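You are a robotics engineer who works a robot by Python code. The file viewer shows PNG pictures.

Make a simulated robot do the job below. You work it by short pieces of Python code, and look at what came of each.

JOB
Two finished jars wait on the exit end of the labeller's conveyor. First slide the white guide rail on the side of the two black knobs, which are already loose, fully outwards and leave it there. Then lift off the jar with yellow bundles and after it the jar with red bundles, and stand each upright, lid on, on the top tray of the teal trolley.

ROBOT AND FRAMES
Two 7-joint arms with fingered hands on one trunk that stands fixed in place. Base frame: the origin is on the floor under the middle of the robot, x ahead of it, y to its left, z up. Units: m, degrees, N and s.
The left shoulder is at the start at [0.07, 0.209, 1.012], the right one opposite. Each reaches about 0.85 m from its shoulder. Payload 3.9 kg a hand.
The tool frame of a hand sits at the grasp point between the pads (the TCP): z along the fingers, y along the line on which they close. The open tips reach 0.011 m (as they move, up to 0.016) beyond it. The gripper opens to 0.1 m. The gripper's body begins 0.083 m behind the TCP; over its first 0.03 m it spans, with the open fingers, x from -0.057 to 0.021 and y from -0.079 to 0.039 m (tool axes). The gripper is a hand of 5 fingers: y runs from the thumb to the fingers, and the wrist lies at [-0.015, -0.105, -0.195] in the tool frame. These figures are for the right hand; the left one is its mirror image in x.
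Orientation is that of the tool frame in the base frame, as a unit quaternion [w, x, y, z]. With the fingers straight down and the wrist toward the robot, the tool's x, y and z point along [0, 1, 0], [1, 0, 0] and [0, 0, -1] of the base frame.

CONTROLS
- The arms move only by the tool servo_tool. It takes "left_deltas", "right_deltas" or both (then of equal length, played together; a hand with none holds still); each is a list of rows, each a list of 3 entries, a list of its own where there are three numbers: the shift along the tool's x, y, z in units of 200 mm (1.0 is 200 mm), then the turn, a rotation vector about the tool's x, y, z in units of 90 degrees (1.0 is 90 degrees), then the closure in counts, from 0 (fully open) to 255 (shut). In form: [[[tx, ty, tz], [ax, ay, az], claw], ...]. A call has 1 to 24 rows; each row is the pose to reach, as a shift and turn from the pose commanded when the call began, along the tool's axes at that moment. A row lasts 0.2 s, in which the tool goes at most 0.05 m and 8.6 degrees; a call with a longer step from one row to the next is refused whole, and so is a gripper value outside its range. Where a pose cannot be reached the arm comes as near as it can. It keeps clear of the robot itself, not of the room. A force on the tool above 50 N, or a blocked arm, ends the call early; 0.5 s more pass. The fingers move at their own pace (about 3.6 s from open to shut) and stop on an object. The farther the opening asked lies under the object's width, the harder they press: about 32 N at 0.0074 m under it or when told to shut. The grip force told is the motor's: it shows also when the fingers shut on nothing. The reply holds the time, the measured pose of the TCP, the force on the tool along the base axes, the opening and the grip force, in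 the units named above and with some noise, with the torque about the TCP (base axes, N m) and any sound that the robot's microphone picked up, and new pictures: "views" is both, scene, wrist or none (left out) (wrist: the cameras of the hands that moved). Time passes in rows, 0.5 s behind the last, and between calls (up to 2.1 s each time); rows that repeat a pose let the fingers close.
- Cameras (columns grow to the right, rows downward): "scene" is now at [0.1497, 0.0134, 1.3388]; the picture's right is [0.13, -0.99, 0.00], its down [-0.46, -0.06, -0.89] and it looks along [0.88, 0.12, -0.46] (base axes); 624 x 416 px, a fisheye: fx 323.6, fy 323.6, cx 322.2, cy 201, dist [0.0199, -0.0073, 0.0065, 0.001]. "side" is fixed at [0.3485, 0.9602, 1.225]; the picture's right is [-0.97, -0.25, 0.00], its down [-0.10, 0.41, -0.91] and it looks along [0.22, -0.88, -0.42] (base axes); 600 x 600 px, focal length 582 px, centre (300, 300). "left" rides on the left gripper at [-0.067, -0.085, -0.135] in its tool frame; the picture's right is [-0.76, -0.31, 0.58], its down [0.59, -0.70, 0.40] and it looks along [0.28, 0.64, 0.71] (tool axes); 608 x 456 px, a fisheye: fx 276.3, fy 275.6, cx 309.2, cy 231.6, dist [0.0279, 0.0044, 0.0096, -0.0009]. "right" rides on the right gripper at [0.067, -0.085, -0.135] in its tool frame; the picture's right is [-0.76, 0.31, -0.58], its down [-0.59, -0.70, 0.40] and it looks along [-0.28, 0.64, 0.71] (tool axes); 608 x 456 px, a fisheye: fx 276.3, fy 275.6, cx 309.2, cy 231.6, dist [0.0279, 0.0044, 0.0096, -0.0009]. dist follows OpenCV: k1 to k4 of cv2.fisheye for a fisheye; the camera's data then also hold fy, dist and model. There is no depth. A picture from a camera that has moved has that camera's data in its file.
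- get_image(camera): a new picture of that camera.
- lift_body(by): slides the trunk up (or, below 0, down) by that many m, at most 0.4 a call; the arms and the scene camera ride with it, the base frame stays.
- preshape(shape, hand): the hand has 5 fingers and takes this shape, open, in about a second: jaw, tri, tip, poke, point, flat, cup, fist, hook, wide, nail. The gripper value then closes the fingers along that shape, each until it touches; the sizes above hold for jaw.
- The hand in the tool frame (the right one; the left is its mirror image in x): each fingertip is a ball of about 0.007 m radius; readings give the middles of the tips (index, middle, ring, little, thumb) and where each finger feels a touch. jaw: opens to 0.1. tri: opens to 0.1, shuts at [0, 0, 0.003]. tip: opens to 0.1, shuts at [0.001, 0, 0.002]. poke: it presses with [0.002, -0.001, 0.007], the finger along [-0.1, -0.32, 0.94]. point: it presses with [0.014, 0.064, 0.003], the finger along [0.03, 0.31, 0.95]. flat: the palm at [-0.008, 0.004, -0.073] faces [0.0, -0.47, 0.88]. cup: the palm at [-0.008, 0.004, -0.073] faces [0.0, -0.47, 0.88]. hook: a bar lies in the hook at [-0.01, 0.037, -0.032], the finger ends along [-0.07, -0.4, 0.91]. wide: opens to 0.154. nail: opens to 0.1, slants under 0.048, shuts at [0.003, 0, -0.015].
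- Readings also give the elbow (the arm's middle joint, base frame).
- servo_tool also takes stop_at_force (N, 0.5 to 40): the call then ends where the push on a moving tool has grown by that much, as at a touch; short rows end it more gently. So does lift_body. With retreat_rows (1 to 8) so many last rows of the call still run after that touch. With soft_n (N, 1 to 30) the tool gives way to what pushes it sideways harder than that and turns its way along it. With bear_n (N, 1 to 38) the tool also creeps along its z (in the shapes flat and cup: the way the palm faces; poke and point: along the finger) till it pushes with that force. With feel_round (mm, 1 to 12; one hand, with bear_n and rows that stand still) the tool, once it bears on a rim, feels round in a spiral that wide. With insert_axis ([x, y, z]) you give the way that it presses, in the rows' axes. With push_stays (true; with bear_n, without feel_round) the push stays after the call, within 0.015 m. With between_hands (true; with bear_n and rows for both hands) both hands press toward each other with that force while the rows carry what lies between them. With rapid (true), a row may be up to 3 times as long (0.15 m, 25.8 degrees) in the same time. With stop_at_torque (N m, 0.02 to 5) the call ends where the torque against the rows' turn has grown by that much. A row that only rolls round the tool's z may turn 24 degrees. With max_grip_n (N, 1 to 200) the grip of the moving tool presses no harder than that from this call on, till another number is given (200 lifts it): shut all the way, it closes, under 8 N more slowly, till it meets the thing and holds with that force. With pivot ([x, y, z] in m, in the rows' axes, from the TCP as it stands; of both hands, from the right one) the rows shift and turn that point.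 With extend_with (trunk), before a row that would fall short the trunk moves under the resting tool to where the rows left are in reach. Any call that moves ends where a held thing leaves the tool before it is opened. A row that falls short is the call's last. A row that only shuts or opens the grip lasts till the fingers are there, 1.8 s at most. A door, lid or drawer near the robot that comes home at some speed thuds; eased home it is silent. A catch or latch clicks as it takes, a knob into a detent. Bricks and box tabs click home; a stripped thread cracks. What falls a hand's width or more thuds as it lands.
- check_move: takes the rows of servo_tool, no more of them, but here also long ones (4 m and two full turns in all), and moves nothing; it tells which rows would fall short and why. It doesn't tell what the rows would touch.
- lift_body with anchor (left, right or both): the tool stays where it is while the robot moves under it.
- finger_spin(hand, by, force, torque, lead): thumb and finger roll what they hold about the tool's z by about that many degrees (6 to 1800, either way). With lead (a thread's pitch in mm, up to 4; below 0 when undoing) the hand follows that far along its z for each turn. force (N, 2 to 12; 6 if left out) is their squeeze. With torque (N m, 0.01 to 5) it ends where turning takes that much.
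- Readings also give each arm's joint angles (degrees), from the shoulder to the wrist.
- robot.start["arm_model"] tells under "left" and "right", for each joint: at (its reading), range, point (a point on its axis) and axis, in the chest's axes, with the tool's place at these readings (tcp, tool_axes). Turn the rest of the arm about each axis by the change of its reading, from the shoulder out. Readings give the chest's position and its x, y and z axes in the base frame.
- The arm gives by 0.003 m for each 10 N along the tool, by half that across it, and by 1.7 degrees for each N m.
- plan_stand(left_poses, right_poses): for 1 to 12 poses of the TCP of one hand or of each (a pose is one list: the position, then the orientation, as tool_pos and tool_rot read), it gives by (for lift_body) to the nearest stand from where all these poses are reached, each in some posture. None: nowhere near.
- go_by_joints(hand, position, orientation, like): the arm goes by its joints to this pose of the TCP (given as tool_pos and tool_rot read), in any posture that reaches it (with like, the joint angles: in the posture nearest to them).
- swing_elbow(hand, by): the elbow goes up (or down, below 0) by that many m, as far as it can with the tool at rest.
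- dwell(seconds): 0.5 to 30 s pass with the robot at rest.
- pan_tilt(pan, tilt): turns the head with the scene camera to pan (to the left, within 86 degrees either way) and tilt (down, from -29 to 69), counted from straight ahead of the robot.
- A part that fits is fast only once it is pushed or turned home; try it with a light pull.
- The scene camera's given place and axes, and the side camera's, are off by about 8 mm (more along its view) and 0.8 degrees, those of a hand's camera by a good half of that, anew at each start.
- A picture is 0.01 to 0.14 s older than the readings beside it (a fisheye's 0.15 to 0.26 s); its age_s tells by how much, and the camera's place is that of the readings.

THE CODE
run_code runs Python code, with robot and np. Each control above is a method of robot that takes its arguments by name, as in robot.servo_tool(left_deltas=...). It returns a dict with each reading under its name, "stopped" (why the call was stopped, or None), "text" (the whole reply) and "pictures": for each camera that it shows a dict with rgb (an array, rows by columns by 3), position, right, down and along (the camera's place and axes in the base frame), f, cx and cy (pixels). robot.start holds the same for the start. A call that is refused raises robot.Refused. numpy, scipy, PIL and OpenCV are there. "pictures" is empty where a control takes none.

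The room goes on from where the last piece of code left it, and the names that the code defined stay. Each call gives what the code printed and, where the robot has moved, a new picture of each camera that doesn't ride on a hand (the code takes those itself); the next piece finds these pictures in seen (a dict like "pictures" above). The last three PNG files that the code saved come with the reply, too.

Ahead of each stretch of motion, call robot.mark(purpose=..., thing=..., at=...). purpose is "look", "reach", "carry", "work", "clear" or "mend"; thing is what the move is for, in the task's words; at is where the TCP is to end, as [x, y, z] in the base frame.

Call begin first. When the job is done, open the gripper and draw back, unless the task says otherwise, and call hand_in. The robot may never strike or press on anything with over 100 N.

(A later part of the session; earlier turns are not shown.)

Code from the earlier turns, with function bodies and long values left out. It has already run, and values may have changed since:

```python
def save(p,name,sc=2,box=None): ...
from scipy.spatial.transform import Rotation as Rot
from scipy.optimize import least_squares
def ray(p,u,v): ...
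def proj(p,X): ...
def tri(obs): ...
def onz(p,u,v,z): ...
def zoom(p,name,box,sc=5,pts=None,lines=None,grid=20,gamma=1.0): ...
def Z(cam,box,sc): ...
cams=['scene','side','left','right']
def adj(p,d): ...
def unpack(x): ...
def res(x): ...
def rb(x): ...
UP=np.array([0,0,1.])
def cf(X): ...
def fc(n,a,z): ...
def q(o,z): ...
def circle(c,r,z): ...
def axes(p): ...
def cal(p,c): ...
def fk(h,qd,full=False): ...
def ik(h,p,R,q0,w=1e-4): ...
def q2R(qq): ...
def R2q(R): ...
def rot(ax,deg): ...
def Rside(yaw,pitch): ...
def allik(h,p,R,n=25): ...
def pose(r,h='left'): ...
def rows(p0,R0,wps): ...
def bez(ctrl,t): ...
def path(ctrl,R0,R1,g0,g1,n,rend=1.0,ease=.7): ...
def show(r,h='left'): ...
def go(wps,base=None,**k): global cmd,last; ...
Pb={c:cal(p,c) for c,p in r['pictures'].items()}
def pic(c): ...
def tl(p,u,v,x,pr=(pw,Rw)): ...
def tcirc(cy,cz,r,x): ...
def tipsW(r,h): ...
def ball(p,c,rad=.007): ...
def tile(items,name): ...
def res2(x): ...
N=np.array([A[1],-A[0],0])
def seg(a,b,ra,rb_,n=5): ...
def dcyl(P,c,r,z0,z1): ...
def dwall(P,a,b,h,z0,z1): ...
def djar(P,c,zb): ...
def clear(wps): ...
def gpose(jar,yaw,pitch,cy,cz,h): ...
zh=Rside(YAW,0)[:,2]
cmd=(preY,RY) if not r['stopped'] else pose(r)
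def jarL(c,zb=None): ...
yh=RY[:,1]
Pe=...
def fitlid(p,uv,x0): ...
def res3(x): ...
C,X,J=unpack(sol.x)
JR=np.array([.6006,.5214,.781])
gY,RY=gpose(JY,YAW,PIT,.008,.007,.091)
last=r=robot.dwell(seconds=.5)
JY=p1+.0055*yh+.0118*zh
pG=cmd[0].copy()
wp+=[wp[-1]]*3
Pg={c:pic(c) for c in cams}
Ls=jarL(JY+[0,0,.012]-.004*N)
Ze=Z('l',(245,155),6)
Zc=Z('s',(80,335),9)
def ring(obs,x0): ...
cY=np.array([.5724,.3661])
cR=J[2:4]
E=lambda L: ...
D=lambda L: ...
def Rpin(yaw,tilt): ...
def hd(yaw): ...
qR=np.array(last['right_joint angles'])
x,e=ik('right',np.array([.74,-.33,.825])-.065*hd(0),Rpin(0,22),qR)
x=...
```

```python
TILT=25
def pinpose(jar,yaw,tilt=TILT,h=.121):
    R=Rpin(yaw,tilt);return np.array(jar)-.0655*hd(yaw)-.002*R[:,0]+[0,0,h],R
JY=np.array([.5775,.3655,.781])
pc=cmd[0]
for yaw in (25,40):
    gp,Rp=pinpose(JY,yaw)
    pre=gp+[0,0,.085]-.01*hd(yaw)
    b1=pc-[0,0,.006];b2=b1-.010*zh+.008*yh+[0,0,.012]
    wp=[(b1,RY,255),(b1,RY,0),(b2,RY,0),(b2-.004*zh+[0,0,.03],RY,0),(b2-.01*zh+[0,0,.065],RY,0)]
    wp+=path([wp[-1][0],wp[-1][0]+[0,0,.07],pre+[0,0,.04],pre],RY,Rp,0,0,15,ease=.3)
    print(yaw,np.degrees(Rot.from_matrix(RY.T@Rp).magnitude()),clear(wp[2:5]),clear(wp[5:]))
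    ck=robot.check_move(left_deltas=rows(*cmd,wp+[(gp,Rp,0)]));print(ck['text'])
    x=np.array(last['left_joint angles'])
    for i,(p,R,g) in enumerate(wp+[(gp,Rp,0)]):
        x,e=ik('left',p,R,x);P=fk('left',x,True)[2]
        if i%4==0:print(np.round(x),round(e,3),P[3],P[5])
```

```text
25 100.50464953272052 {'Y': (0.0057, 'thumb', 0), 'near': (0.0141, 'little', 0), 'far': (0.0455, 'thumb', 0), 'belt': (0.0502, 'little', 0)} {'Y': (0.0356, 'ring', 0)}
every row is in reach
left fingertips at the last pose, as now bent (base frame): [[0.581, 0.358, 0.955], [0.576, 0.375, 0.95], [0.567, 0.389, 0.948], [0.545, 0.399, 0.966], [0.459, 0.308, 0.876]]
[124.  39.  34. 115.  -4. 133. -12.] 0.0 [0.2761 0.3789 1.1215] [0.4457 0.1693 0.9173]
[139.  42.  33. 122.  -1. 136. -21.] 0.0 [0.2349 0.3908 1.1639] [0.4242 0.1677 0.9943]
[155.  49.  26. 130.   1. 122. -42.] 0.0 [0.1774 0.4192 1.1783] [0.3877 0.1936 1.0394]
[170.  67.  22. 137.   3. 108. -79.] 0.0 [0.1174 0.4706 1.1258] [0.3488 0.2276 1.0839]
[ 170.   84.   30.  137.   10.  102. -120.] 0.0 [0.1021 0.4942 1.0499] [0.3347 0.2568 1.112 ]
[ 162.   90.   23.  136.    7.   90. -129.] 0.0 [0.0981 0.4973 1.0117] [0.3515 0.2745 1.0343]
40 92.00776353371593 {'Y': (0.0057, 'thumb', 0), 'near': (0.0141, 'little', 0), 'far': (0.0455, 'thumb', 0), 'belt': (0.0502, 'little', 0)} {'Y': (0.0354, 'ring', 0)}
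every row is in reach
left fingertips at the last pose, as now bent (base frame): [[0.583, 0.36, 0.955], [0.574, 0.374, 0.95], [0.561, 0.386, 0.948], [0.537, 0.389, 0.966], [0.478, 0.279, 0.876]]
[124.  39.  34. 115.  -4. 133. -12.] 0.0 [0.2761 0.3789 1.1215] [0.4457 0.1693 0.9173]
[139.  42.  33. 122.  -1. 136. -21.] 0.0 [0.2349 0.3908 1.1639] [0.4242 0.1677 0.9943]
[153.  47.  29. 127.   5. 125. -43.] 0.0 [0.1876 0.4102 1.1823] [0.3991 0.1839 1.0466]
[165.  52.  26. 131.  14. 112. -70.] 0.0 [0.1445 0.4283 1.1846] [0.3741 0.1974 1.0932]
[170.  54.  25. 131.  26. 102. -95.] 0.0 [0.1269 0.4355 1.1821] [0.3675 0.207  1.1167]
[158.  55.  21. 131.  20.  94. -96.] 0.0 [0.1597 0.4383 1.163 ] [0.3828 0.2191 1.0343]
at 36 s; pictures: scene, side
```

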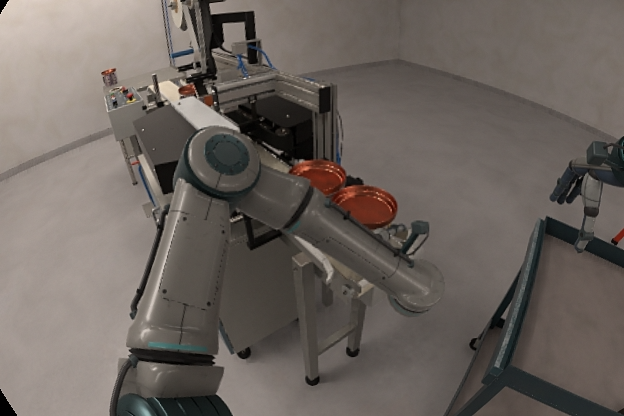

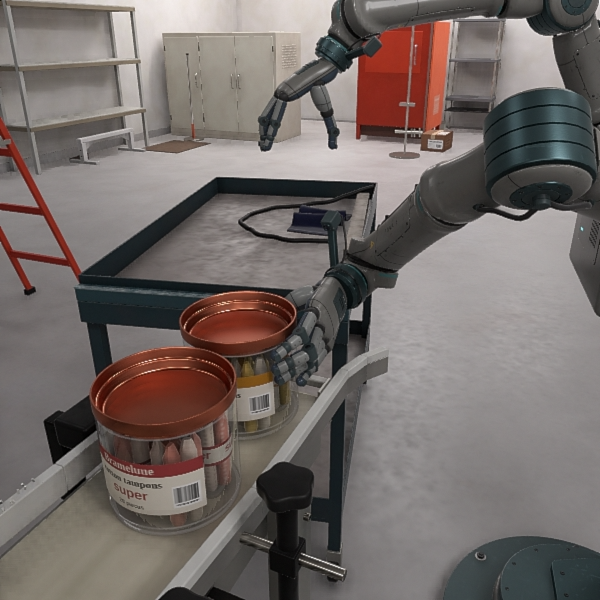

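```python
YW=40
gp,Rp=pinpose(JY,YW)
pre=gp+[0,0,.07]-.005*hd(YW)
wp=[(b1,RY,255),(b1,RY,0),(b2,RY,0),(b2-.004*zh+[0,0,.03],RY,0),(b2-.01*zh+[0,0,.062],RY,0)]
wp+=path([wp[-1][0],wp[-1][0]+[0,0,.05],pre+[0,0,.03],pre],RY,Rp,0,0,14,ease=.3)
print(clear(wp[5:]))
robot.mark(purpose="mend",thing="jar with yellow bundles",at=[float(v) for v in gp])
r=go(wp)
if not r['stopped']:
    last=r=robot.preshape(shape='tri',hand='left');show(r)
    Ph={c:pic(c) for c in cams};Ls=jarL(JY)+jarL(JR)
    zoom(Ph['left'],'a.png',(0,0,608,456),2.3,lines=Ls,grid=0,gamma=.75)
    zoom(Ph['right'],'b.png',(0,0,220,220),5,lines=Ls[:3],grid=0,gamma=.75)
    zoom(Ph['side'],'c.png',(160,170,440,450),4.5,lines=Ls[:3],grid=0,gamma=.75)
```

```text
{'Y': (0.0316, 'ring', 0)}
t 45.4 stop None | pos [0.5256 0.3182 0.9718] cf [-0.0376 -0.0549  0.9718] z [ 0.3237  0.2695 -0.907 ] y [0.6937 0.5842 0.4212]
left_tool_pos: [0.5256, 0.3182, 0.9718]
left_tool_rot: [0.092, 0.412, 0.885, 0.195]
left_contact_force: [-0.7, 0.0, -0.1]
left_moment: [0.01, 0.0, 0.01]
left_width: 0.1532
left_grasp_force: 0.2
left_shape: wide
left_fingertips: [[-0.0056, 0.0821, -0.0194], [0.0109, 0.084, -0.0165], [0.0277, 0.0836, -0.0197], [0.0469, 0.0761, -0.0425], [0.001, -0.085, -0.014]]
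left_joint angles: [153.0, 66.3, 40.8, 129.5, 16.8, 108.6, -119.8]
left_elbow: [0.1528, 0.465, 1.1219]
left joints allow a turn about the tool's z of: [50.0, -300.0]
chest position: [-0.0008, 0.0013, 1.0118]
t 46.3 stop None | pos [0.5258 0.3182 0.9721] cf [-0.0374 -0.0549  0.9721] z [ 0.3264  0.2661 -0.907 ] y [0.6932 0.585  0.4211]
left_tool_pos: [0.5258, 0.3182, 0.9721]
left_tool_rot: [0.094, 0.412, 0.885, 0.194]
left_contact_force: [-0.9, 0.2, 0.5]
left_moment: [0.0, -0.04, 0.02]
left_width: 0.1
left_grasp_force: 0.0
left_shape: tri
left_fingertips: [[-0.0087, 0.0565, -0.0008], [0.0081, 0.0579, 0.002], [0.0251, -0.0135, -0.0346], [0.0349, -0.0115, -0.0399], [-0.0015, -0.0593, 0.0038]]
left_joint angles: [153.1, 66.4, 40.7, 129.5, 16.7, 108.6, -119.7]
left_elbow: [0.1499, 0.4636, 1.1203]
chest position: [-0.0007, 0.0012, 1.0119]
at 46 s; pictures: scene, side, a.png, b.png, c.png
```

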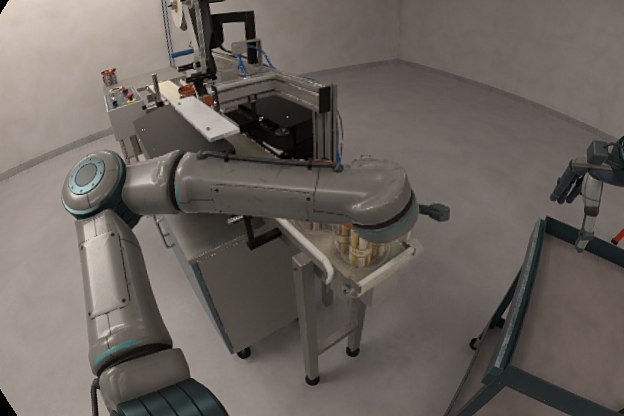

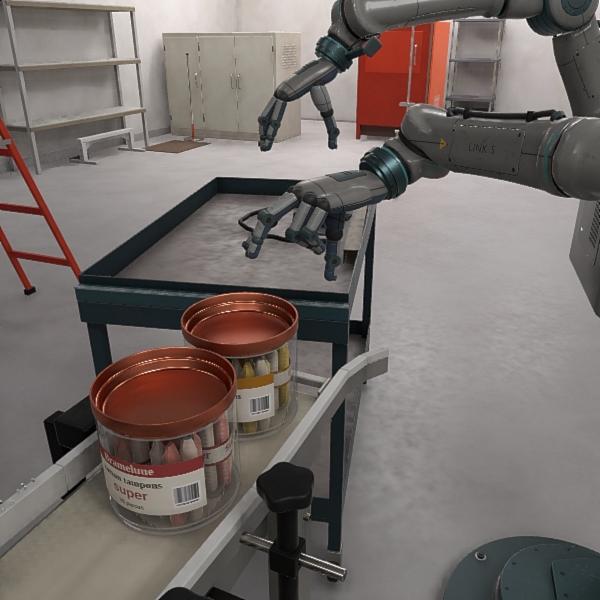

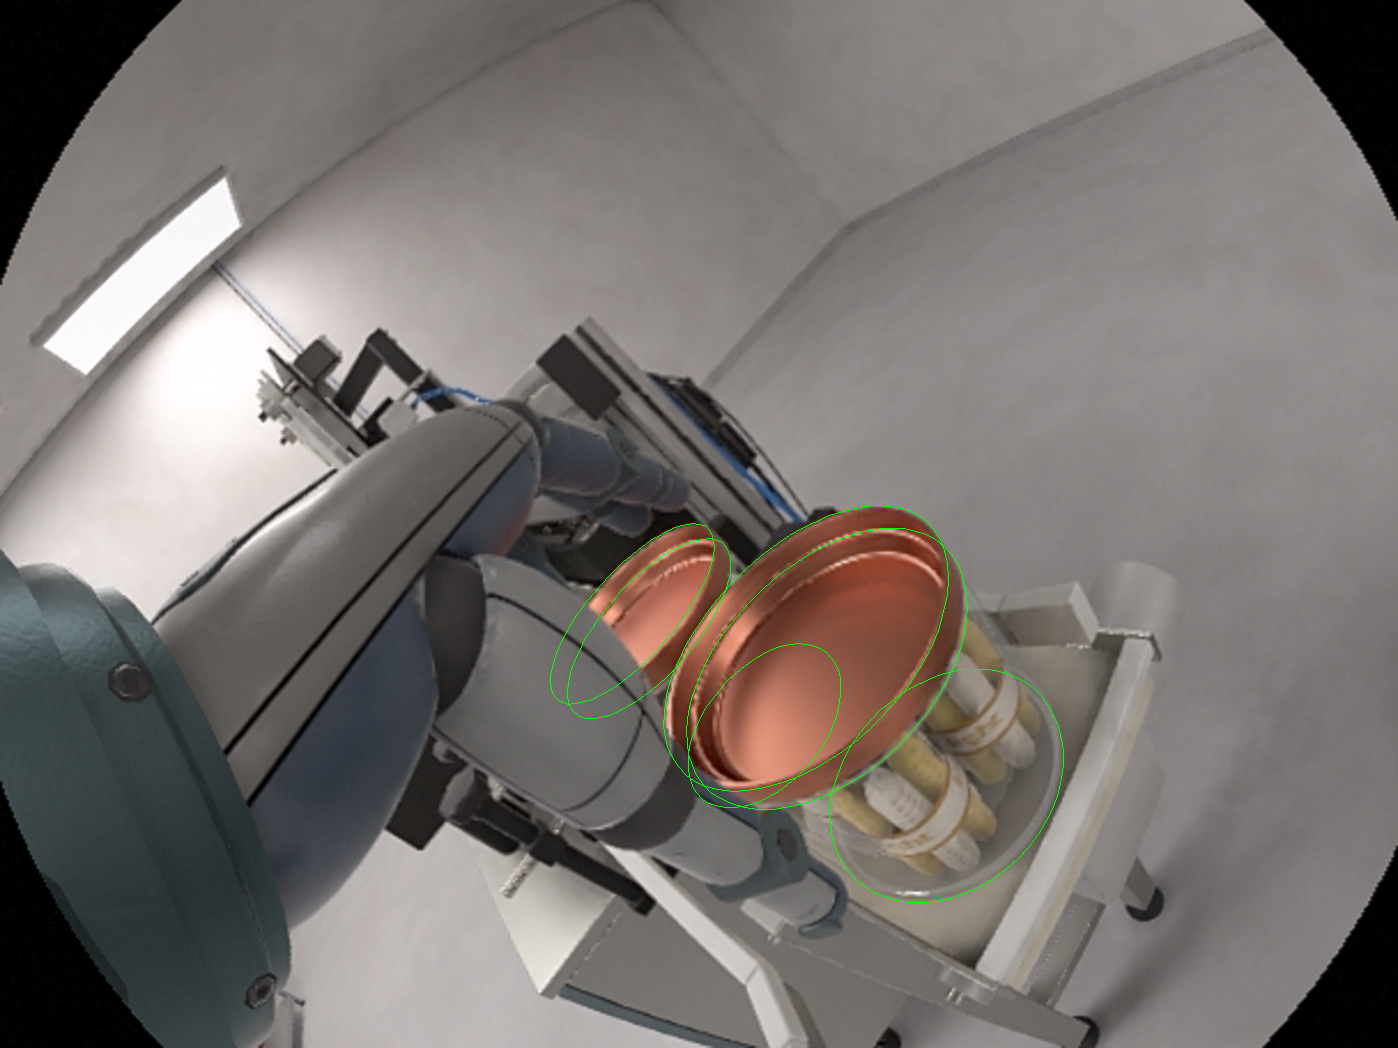

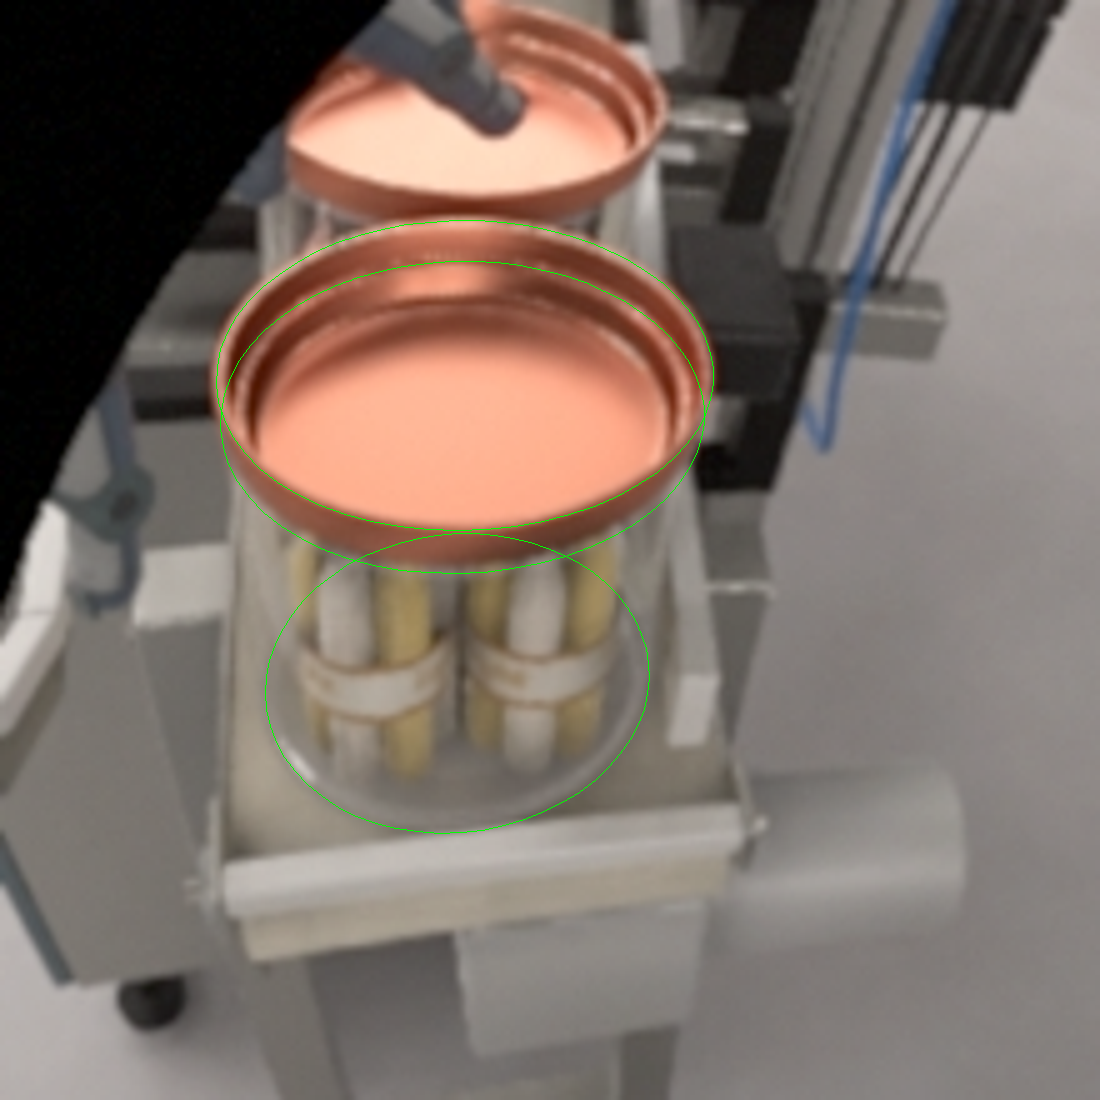

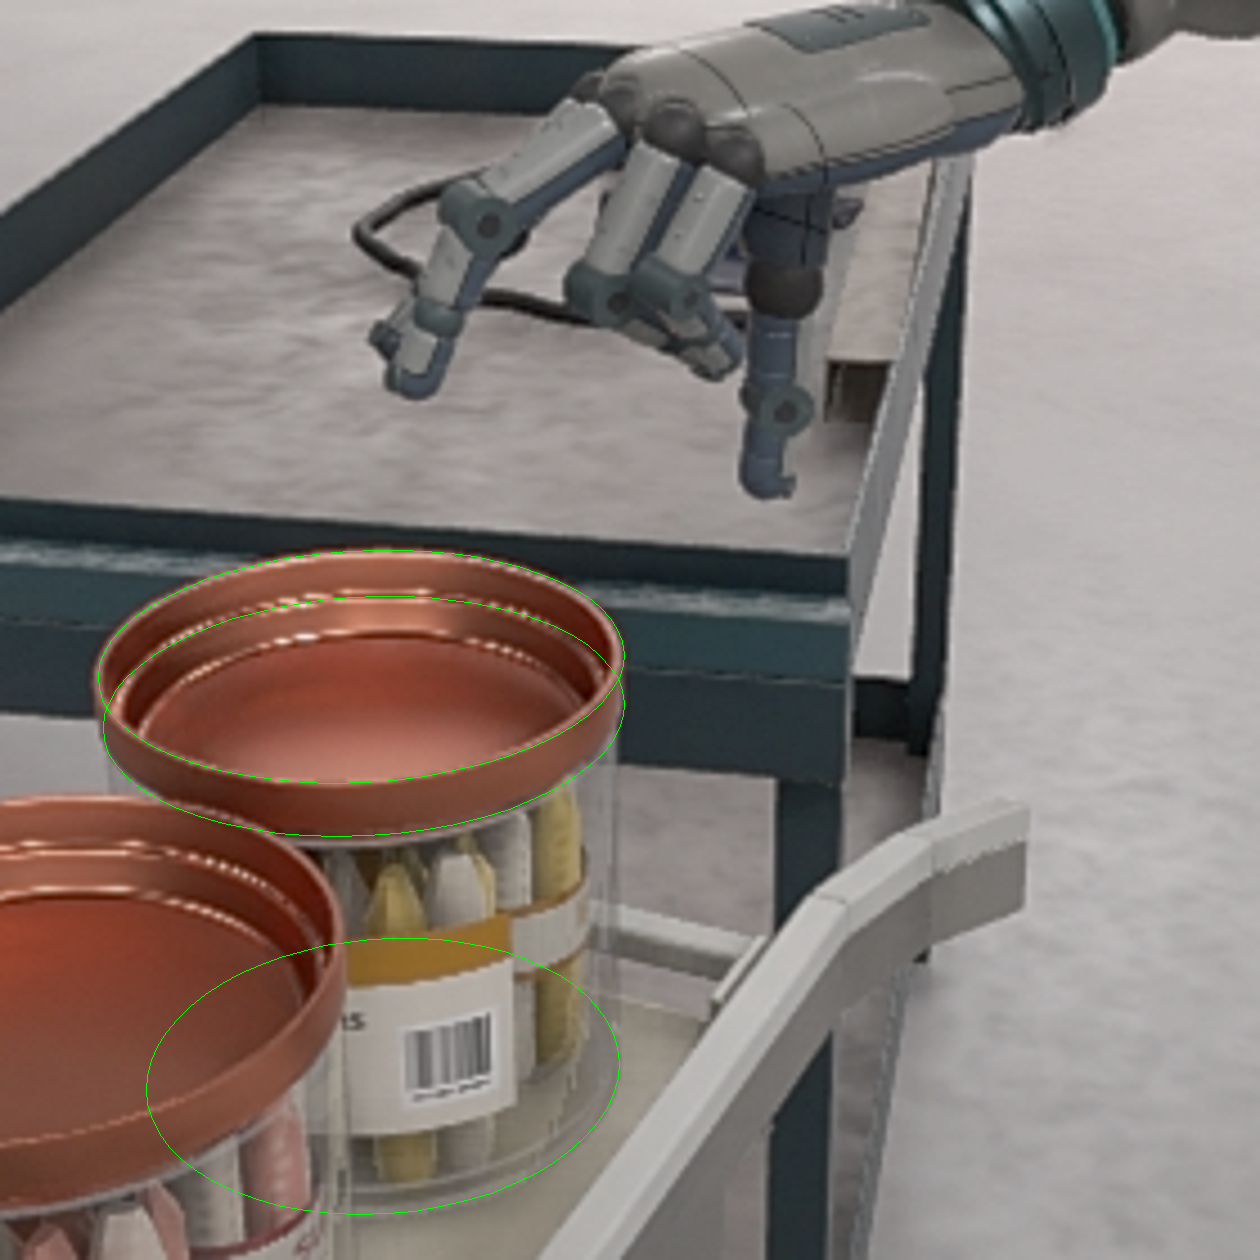

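```python
def pinpose(jar,yaw,tilt=TILT,h=.1205):
    R=Rpin(yaw,tilt);return np.array(jar)-.0665*hd(yaw)+.0005*R[:,0]+[0,0,h],R
JY=np.array([.5775,.366,.781])
gp,Rp=pinpose(JY,YW)
robot.mark(purpose="reach",thing="jar with yellow bundles",at=[float(v) for v in gp])
wp=path([cmd[0],gp+[0,0,.03],gp],Rp,Rp,0,150,7)+[(gp,Rp,255)]*3
r=go(wp,max_grip_n=25)
Pi={c:pic(c) for c in cams};Ls=jarL(JY)+jarL(JR)
zoom(Pi['left'],'a.png',(0,0,608,456),2.3,lines=Ls[:3],grid=0,gamma=.75)
zoom(Pi['right'],'b.png',(0,0,220,220),5,lines=Ls[:3],grid=0,gamma=.75)
zoom(Pi['side'],'c.png',(160,230,420,450),5,lines=Ls[:3],grid=0,gamma=.75)
T=tipsW(r,'left');print(T,np.hypot(*(T[:,:2]-JY[:2]).T))
```

```text
t 51.6 stop None | pos [0.5265 0.323  0.9009] cf [-0.0375 -0.05    0.9009] z [ 0.322   0.2657 -0.9087] y [0.6954 0.5849 0.4175]
left_tool_pos: [0.5265, 0.323, 0.9009]
left_tool_rot: [0.092, 0.413, 0.886, 0.193]
left_contact_force: [-0.6, 0.2, -0.1]
left_mean force: [-0.07, -0.07, -0.2]
left_moment: [-0.12, 0.13, 0.01]
left_width: 0.0098
left_grasp_force: 25.4
left_shape: tri
left_fingertips: [[-0.0081, 0.0112, 0.0019], [0.0065, 0.0102, 0.003], [0.0231, -0.0194, -0.0544], [0.0311, -0.0169, -0.0632], [-0.0021, -0.0061, 0.0004]]
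left_touch: [[-0.0096, 0.0091, -0.0058], [0.0071, 0.0054, 0.0005], -, -, [-0.0011, -0.0017, 0.0019]]
left_joint angles: [146.5, 67.7, 35.0, 132.0, 8.9, 104.7, -110.1]
left_elbow: [0.1602, 0.4705, 1.1023]
left joints allow a turn about the tool's z of: [50.0, -290.0]
chest position: [-0.0004, 0.0014, 1.0119]
heard: pop
[[0.5401 0.3238 0.9039]
 [0.5304 0.3347 0.9024]
 [0.4807 0.3149 0.9422]
 [0.4744 0.3202 0.9512]
 [0.5237 0.3179 0.898 ]] [0.0563 0.0565 0.1095 0.1128 0.0721]
at 52 s; pictures: scene, side, a.png, b.png, c.png
```

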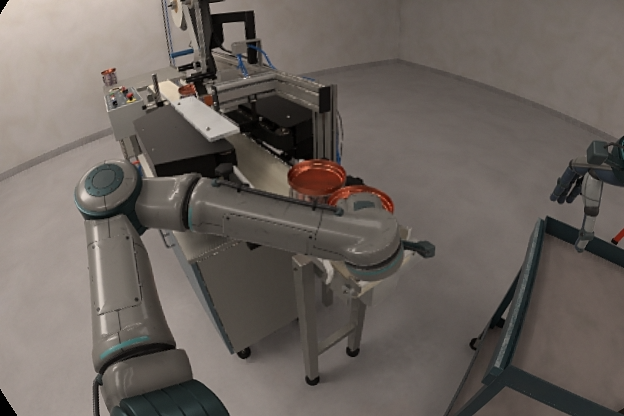

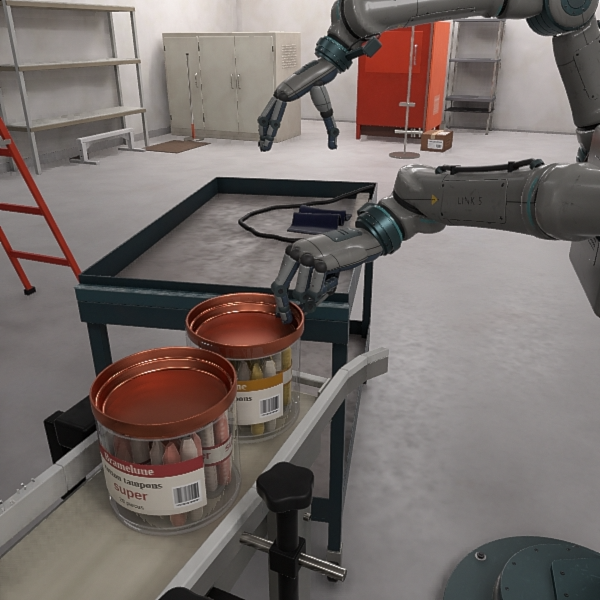

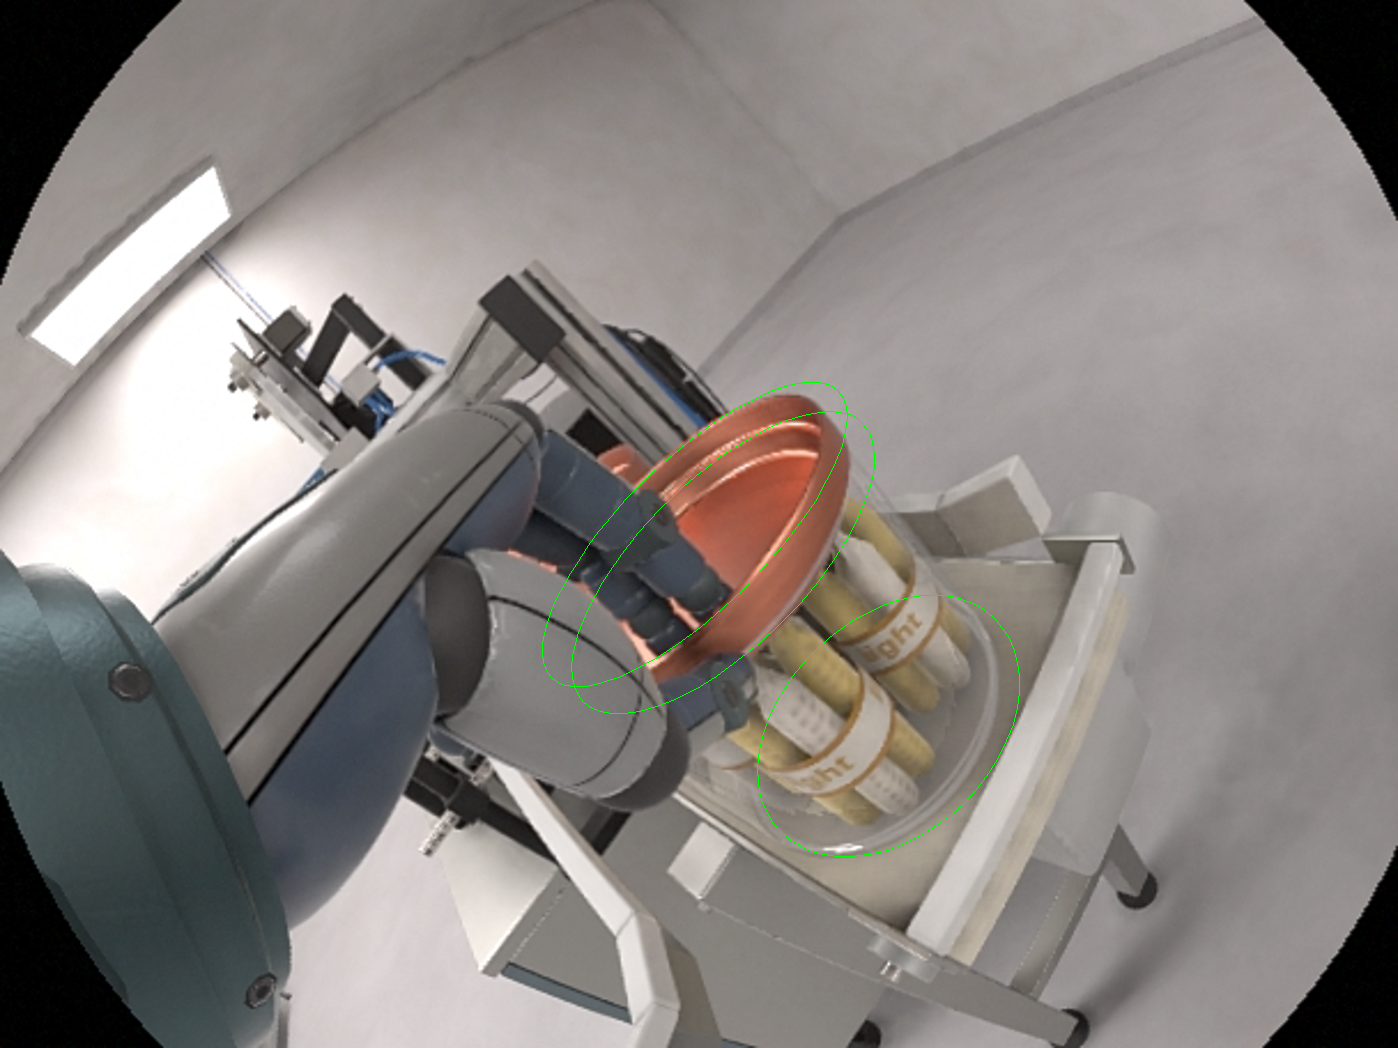

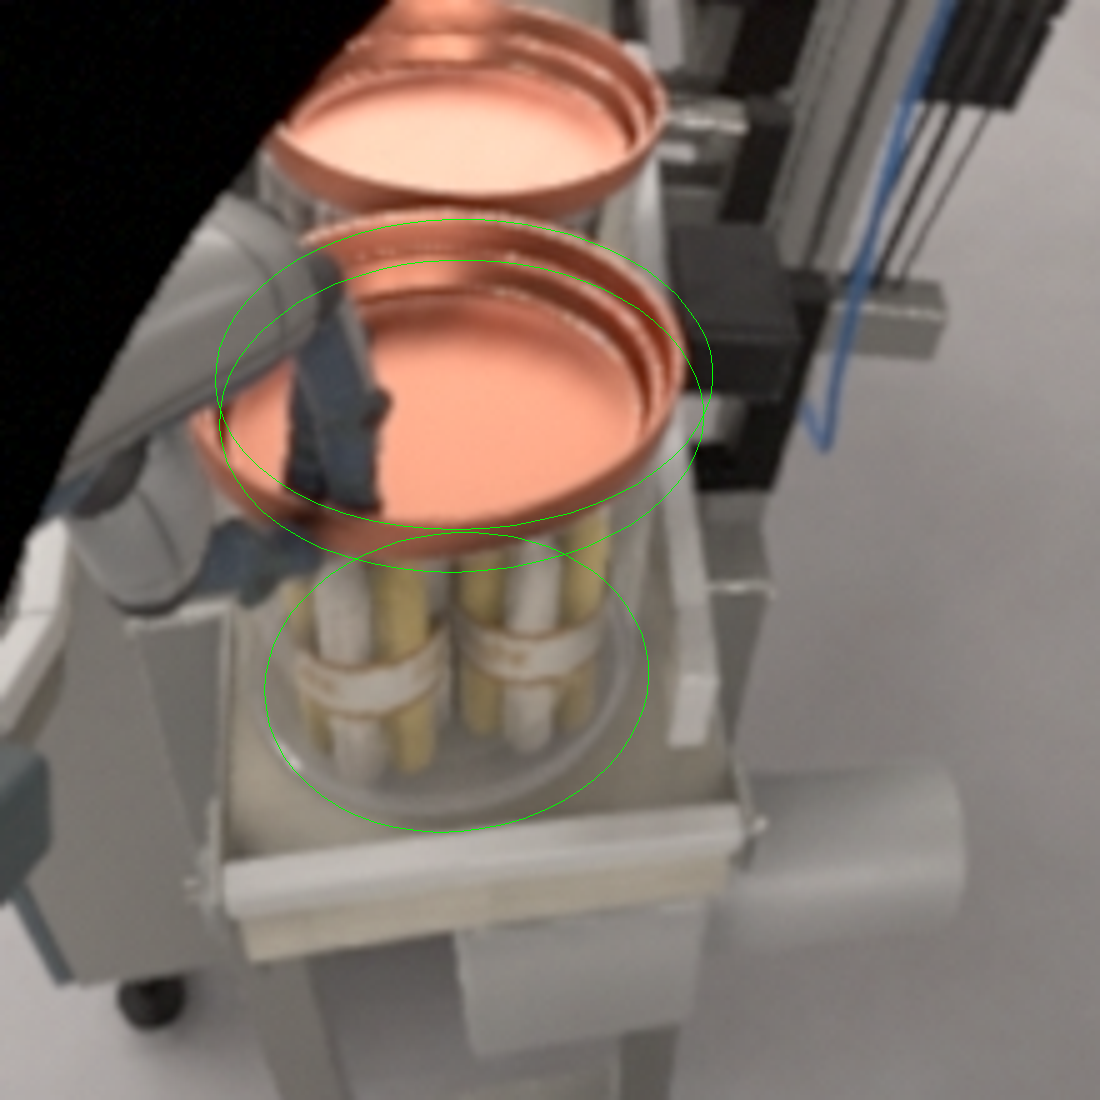

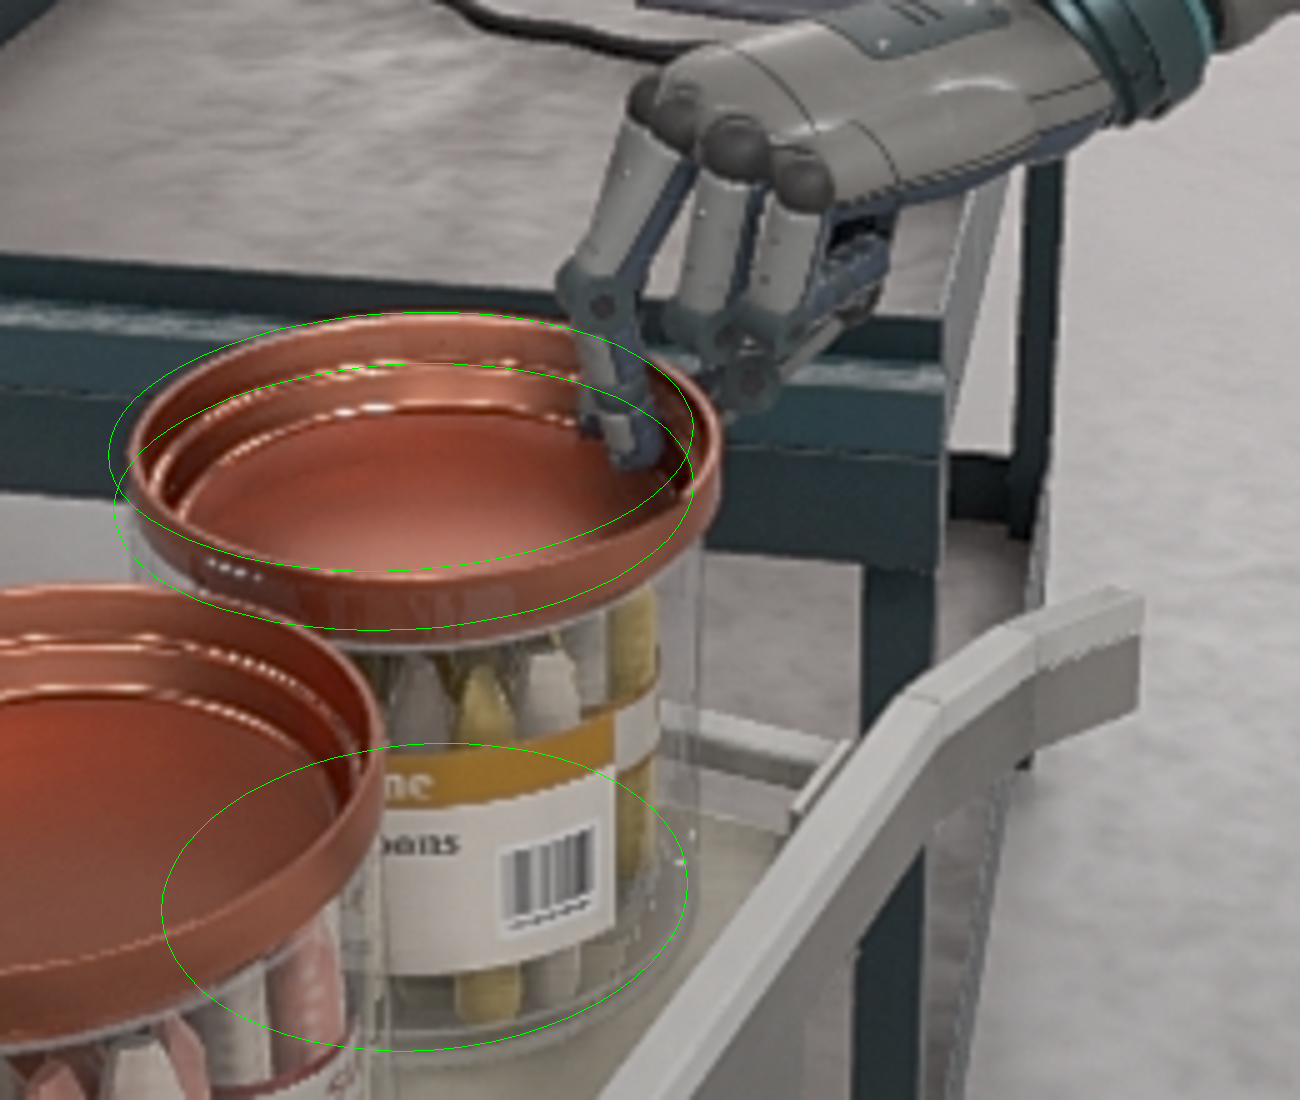

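```python
def avgpic(c,n=4):
    ps=[pic(c) for _ in range(n)];p=dict(ps[-1]);p['rgb']=np.mean([np.asarray(x['rgb'],float) for x in ps],0);return p
Pi={c:avgpic(c) for c in ('left','right','side')}
zoom(Pi['left'],'a.png',(265,160,460,385),6,gamma=.8)
zoom(Pi['right'],'b.png',(25,30,160,175),9,gamma=.8)
zoom(Pi['side'],'c.png',(175,280,320,450),8,gamma=.8)
```

```text
at 52 s; pictures: a.png, b.png, c.png
```

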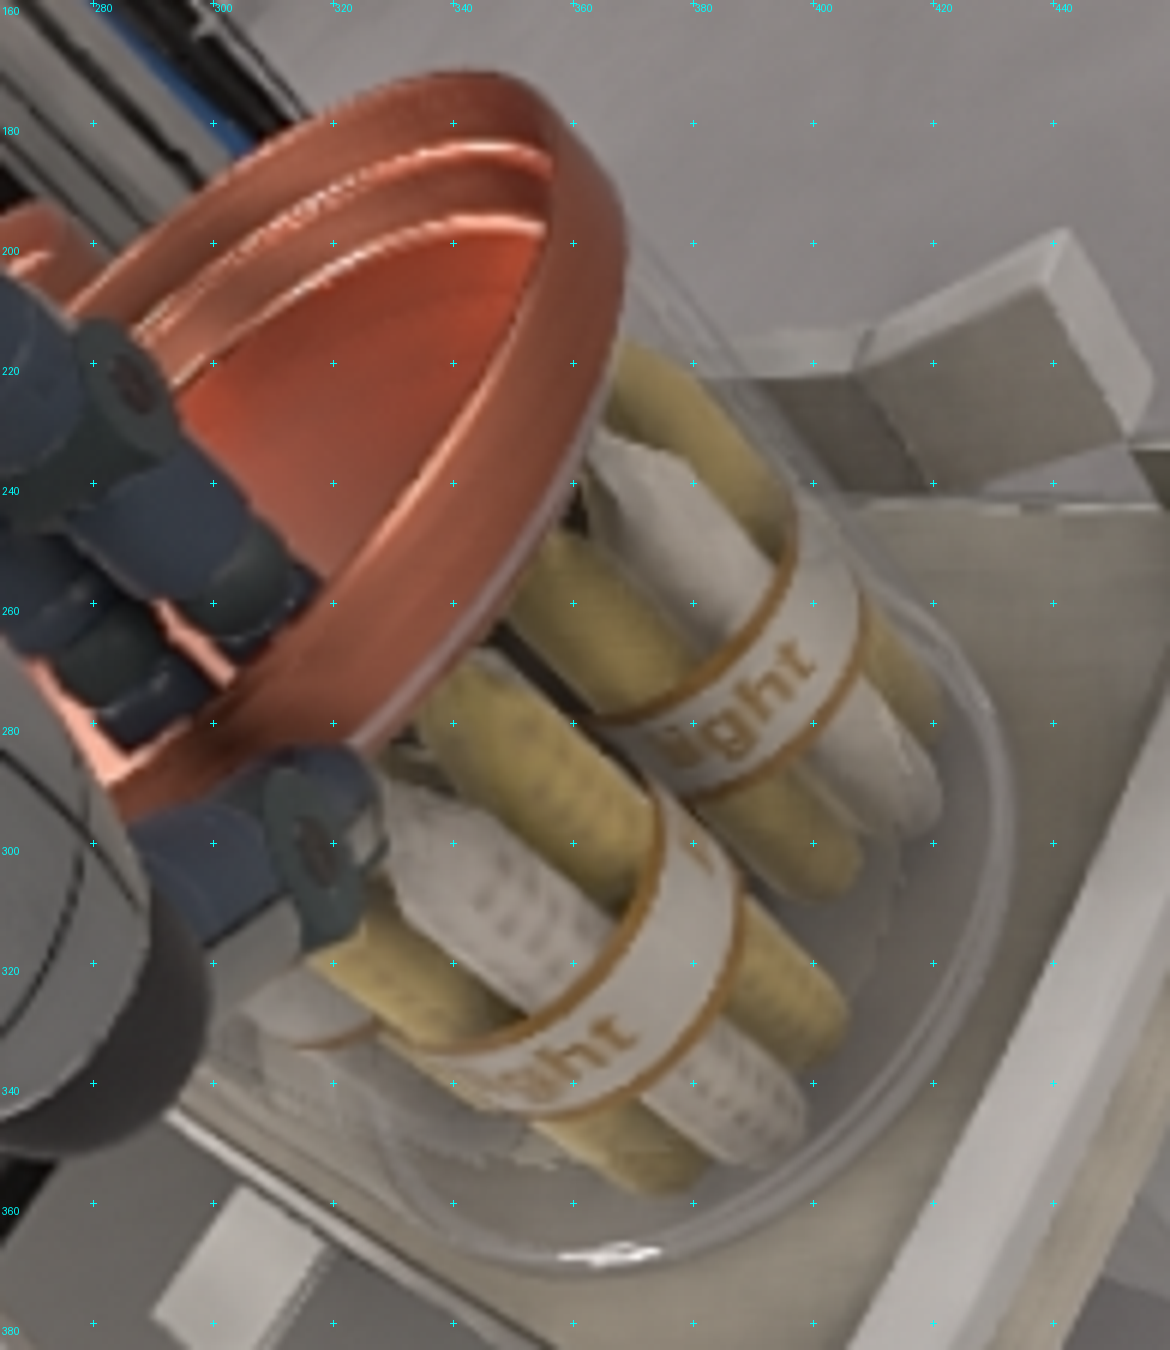

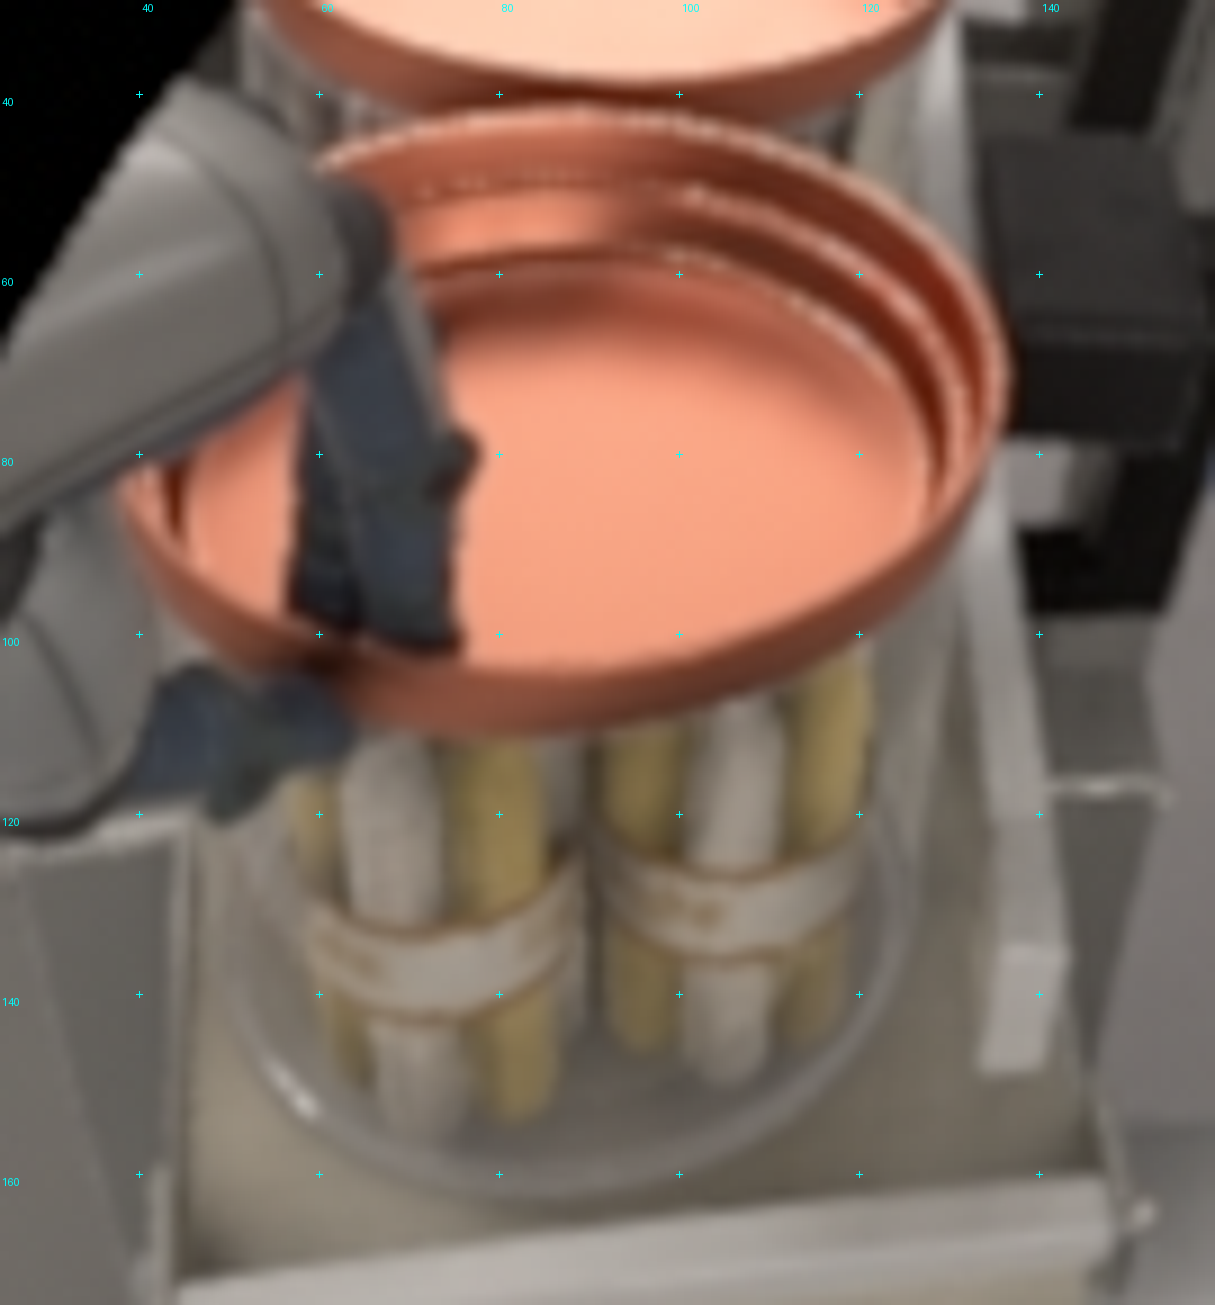

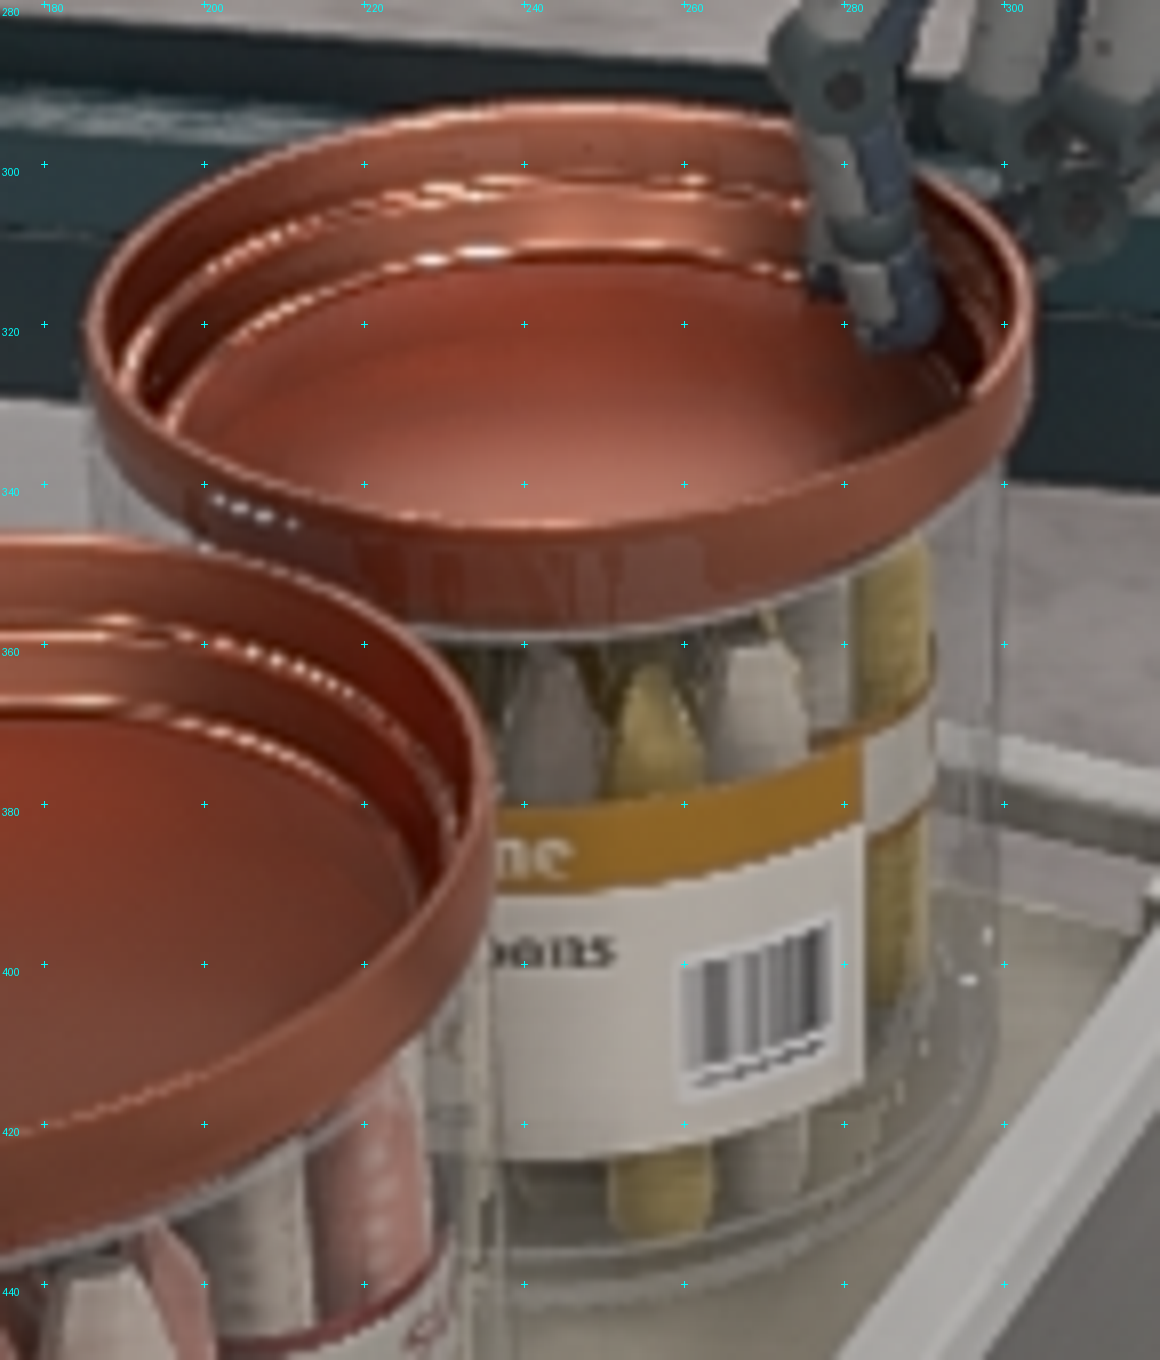

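```python
robot.mark(purpose="carry",thing="jar with yellow bundles",at=[.70,-.215,.833])
pl=gp+[0,0,.02]-.003*N
wp=path([gp,pl],Rp,Rp,255,255,4,ease=.5);wp+=[wp[-1]]*3
r=go(wp)
Pj={c:avgpic(c,2) for c in ('left','right','side')}
zoom(Pj['left'],'a.png',(265,160,460,385),6,gamma=.8)
zoom(Pj['right'],'b.png',(25,15,160,175),8,gamma=.8)
zoom(Pj['side'],'c.png',(175,265,320,450),7,gamma=.8)
```

```text
t 53.9 stop None | pos [0.5243 0.3248 0.9211] cf [-0.04   -0.0487  0.9211] z [ 0.3227  0.2692 -0.9074] y [0.6982 0.5795 0.4203]
left_tool_pos: [0.5243, 0.3248, 0.9211]
left_tool_rot: [0.091, 0.415, 0.884, 0.195]
left_contact_force: [0.5, -0.9, -2.3]
left_mean force: [-0.12, 0.08, -2.45]
left_moment: [-0.12, 0.14, 0.0]
left_width: 0.0099
left_grasp_force: 24.7
left_shape: tri
left_fingertips: [[-0.0084, 0.0106, 0.0016], [0.0112, 0.0091, 0.0026], [0.023, -0.0187, -0.0562], [0.0311, -0.0169, -0.0632], [0.0, -0.0072, 0.0007]]
left_touch: [[-0.0101, 0.0094, -0.0046], [0.0114, 0.0061, 0.002], -, -, [-0.0004, -0.0033, 0.003]]
left_joint angles: [149.7, 68.1, 35.4, 132.2, 10.7, 105.9, -113.4]
left_elbow: [0.1506, 0.4699, 1.1058]
left joints allow a turn about the tool's z of: [50.0, -290.0]
chest position: [-0.0004, 0.0014, 1.0119]
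at 54 s; pictures: scene, side, a.png, b.png, c.png
```

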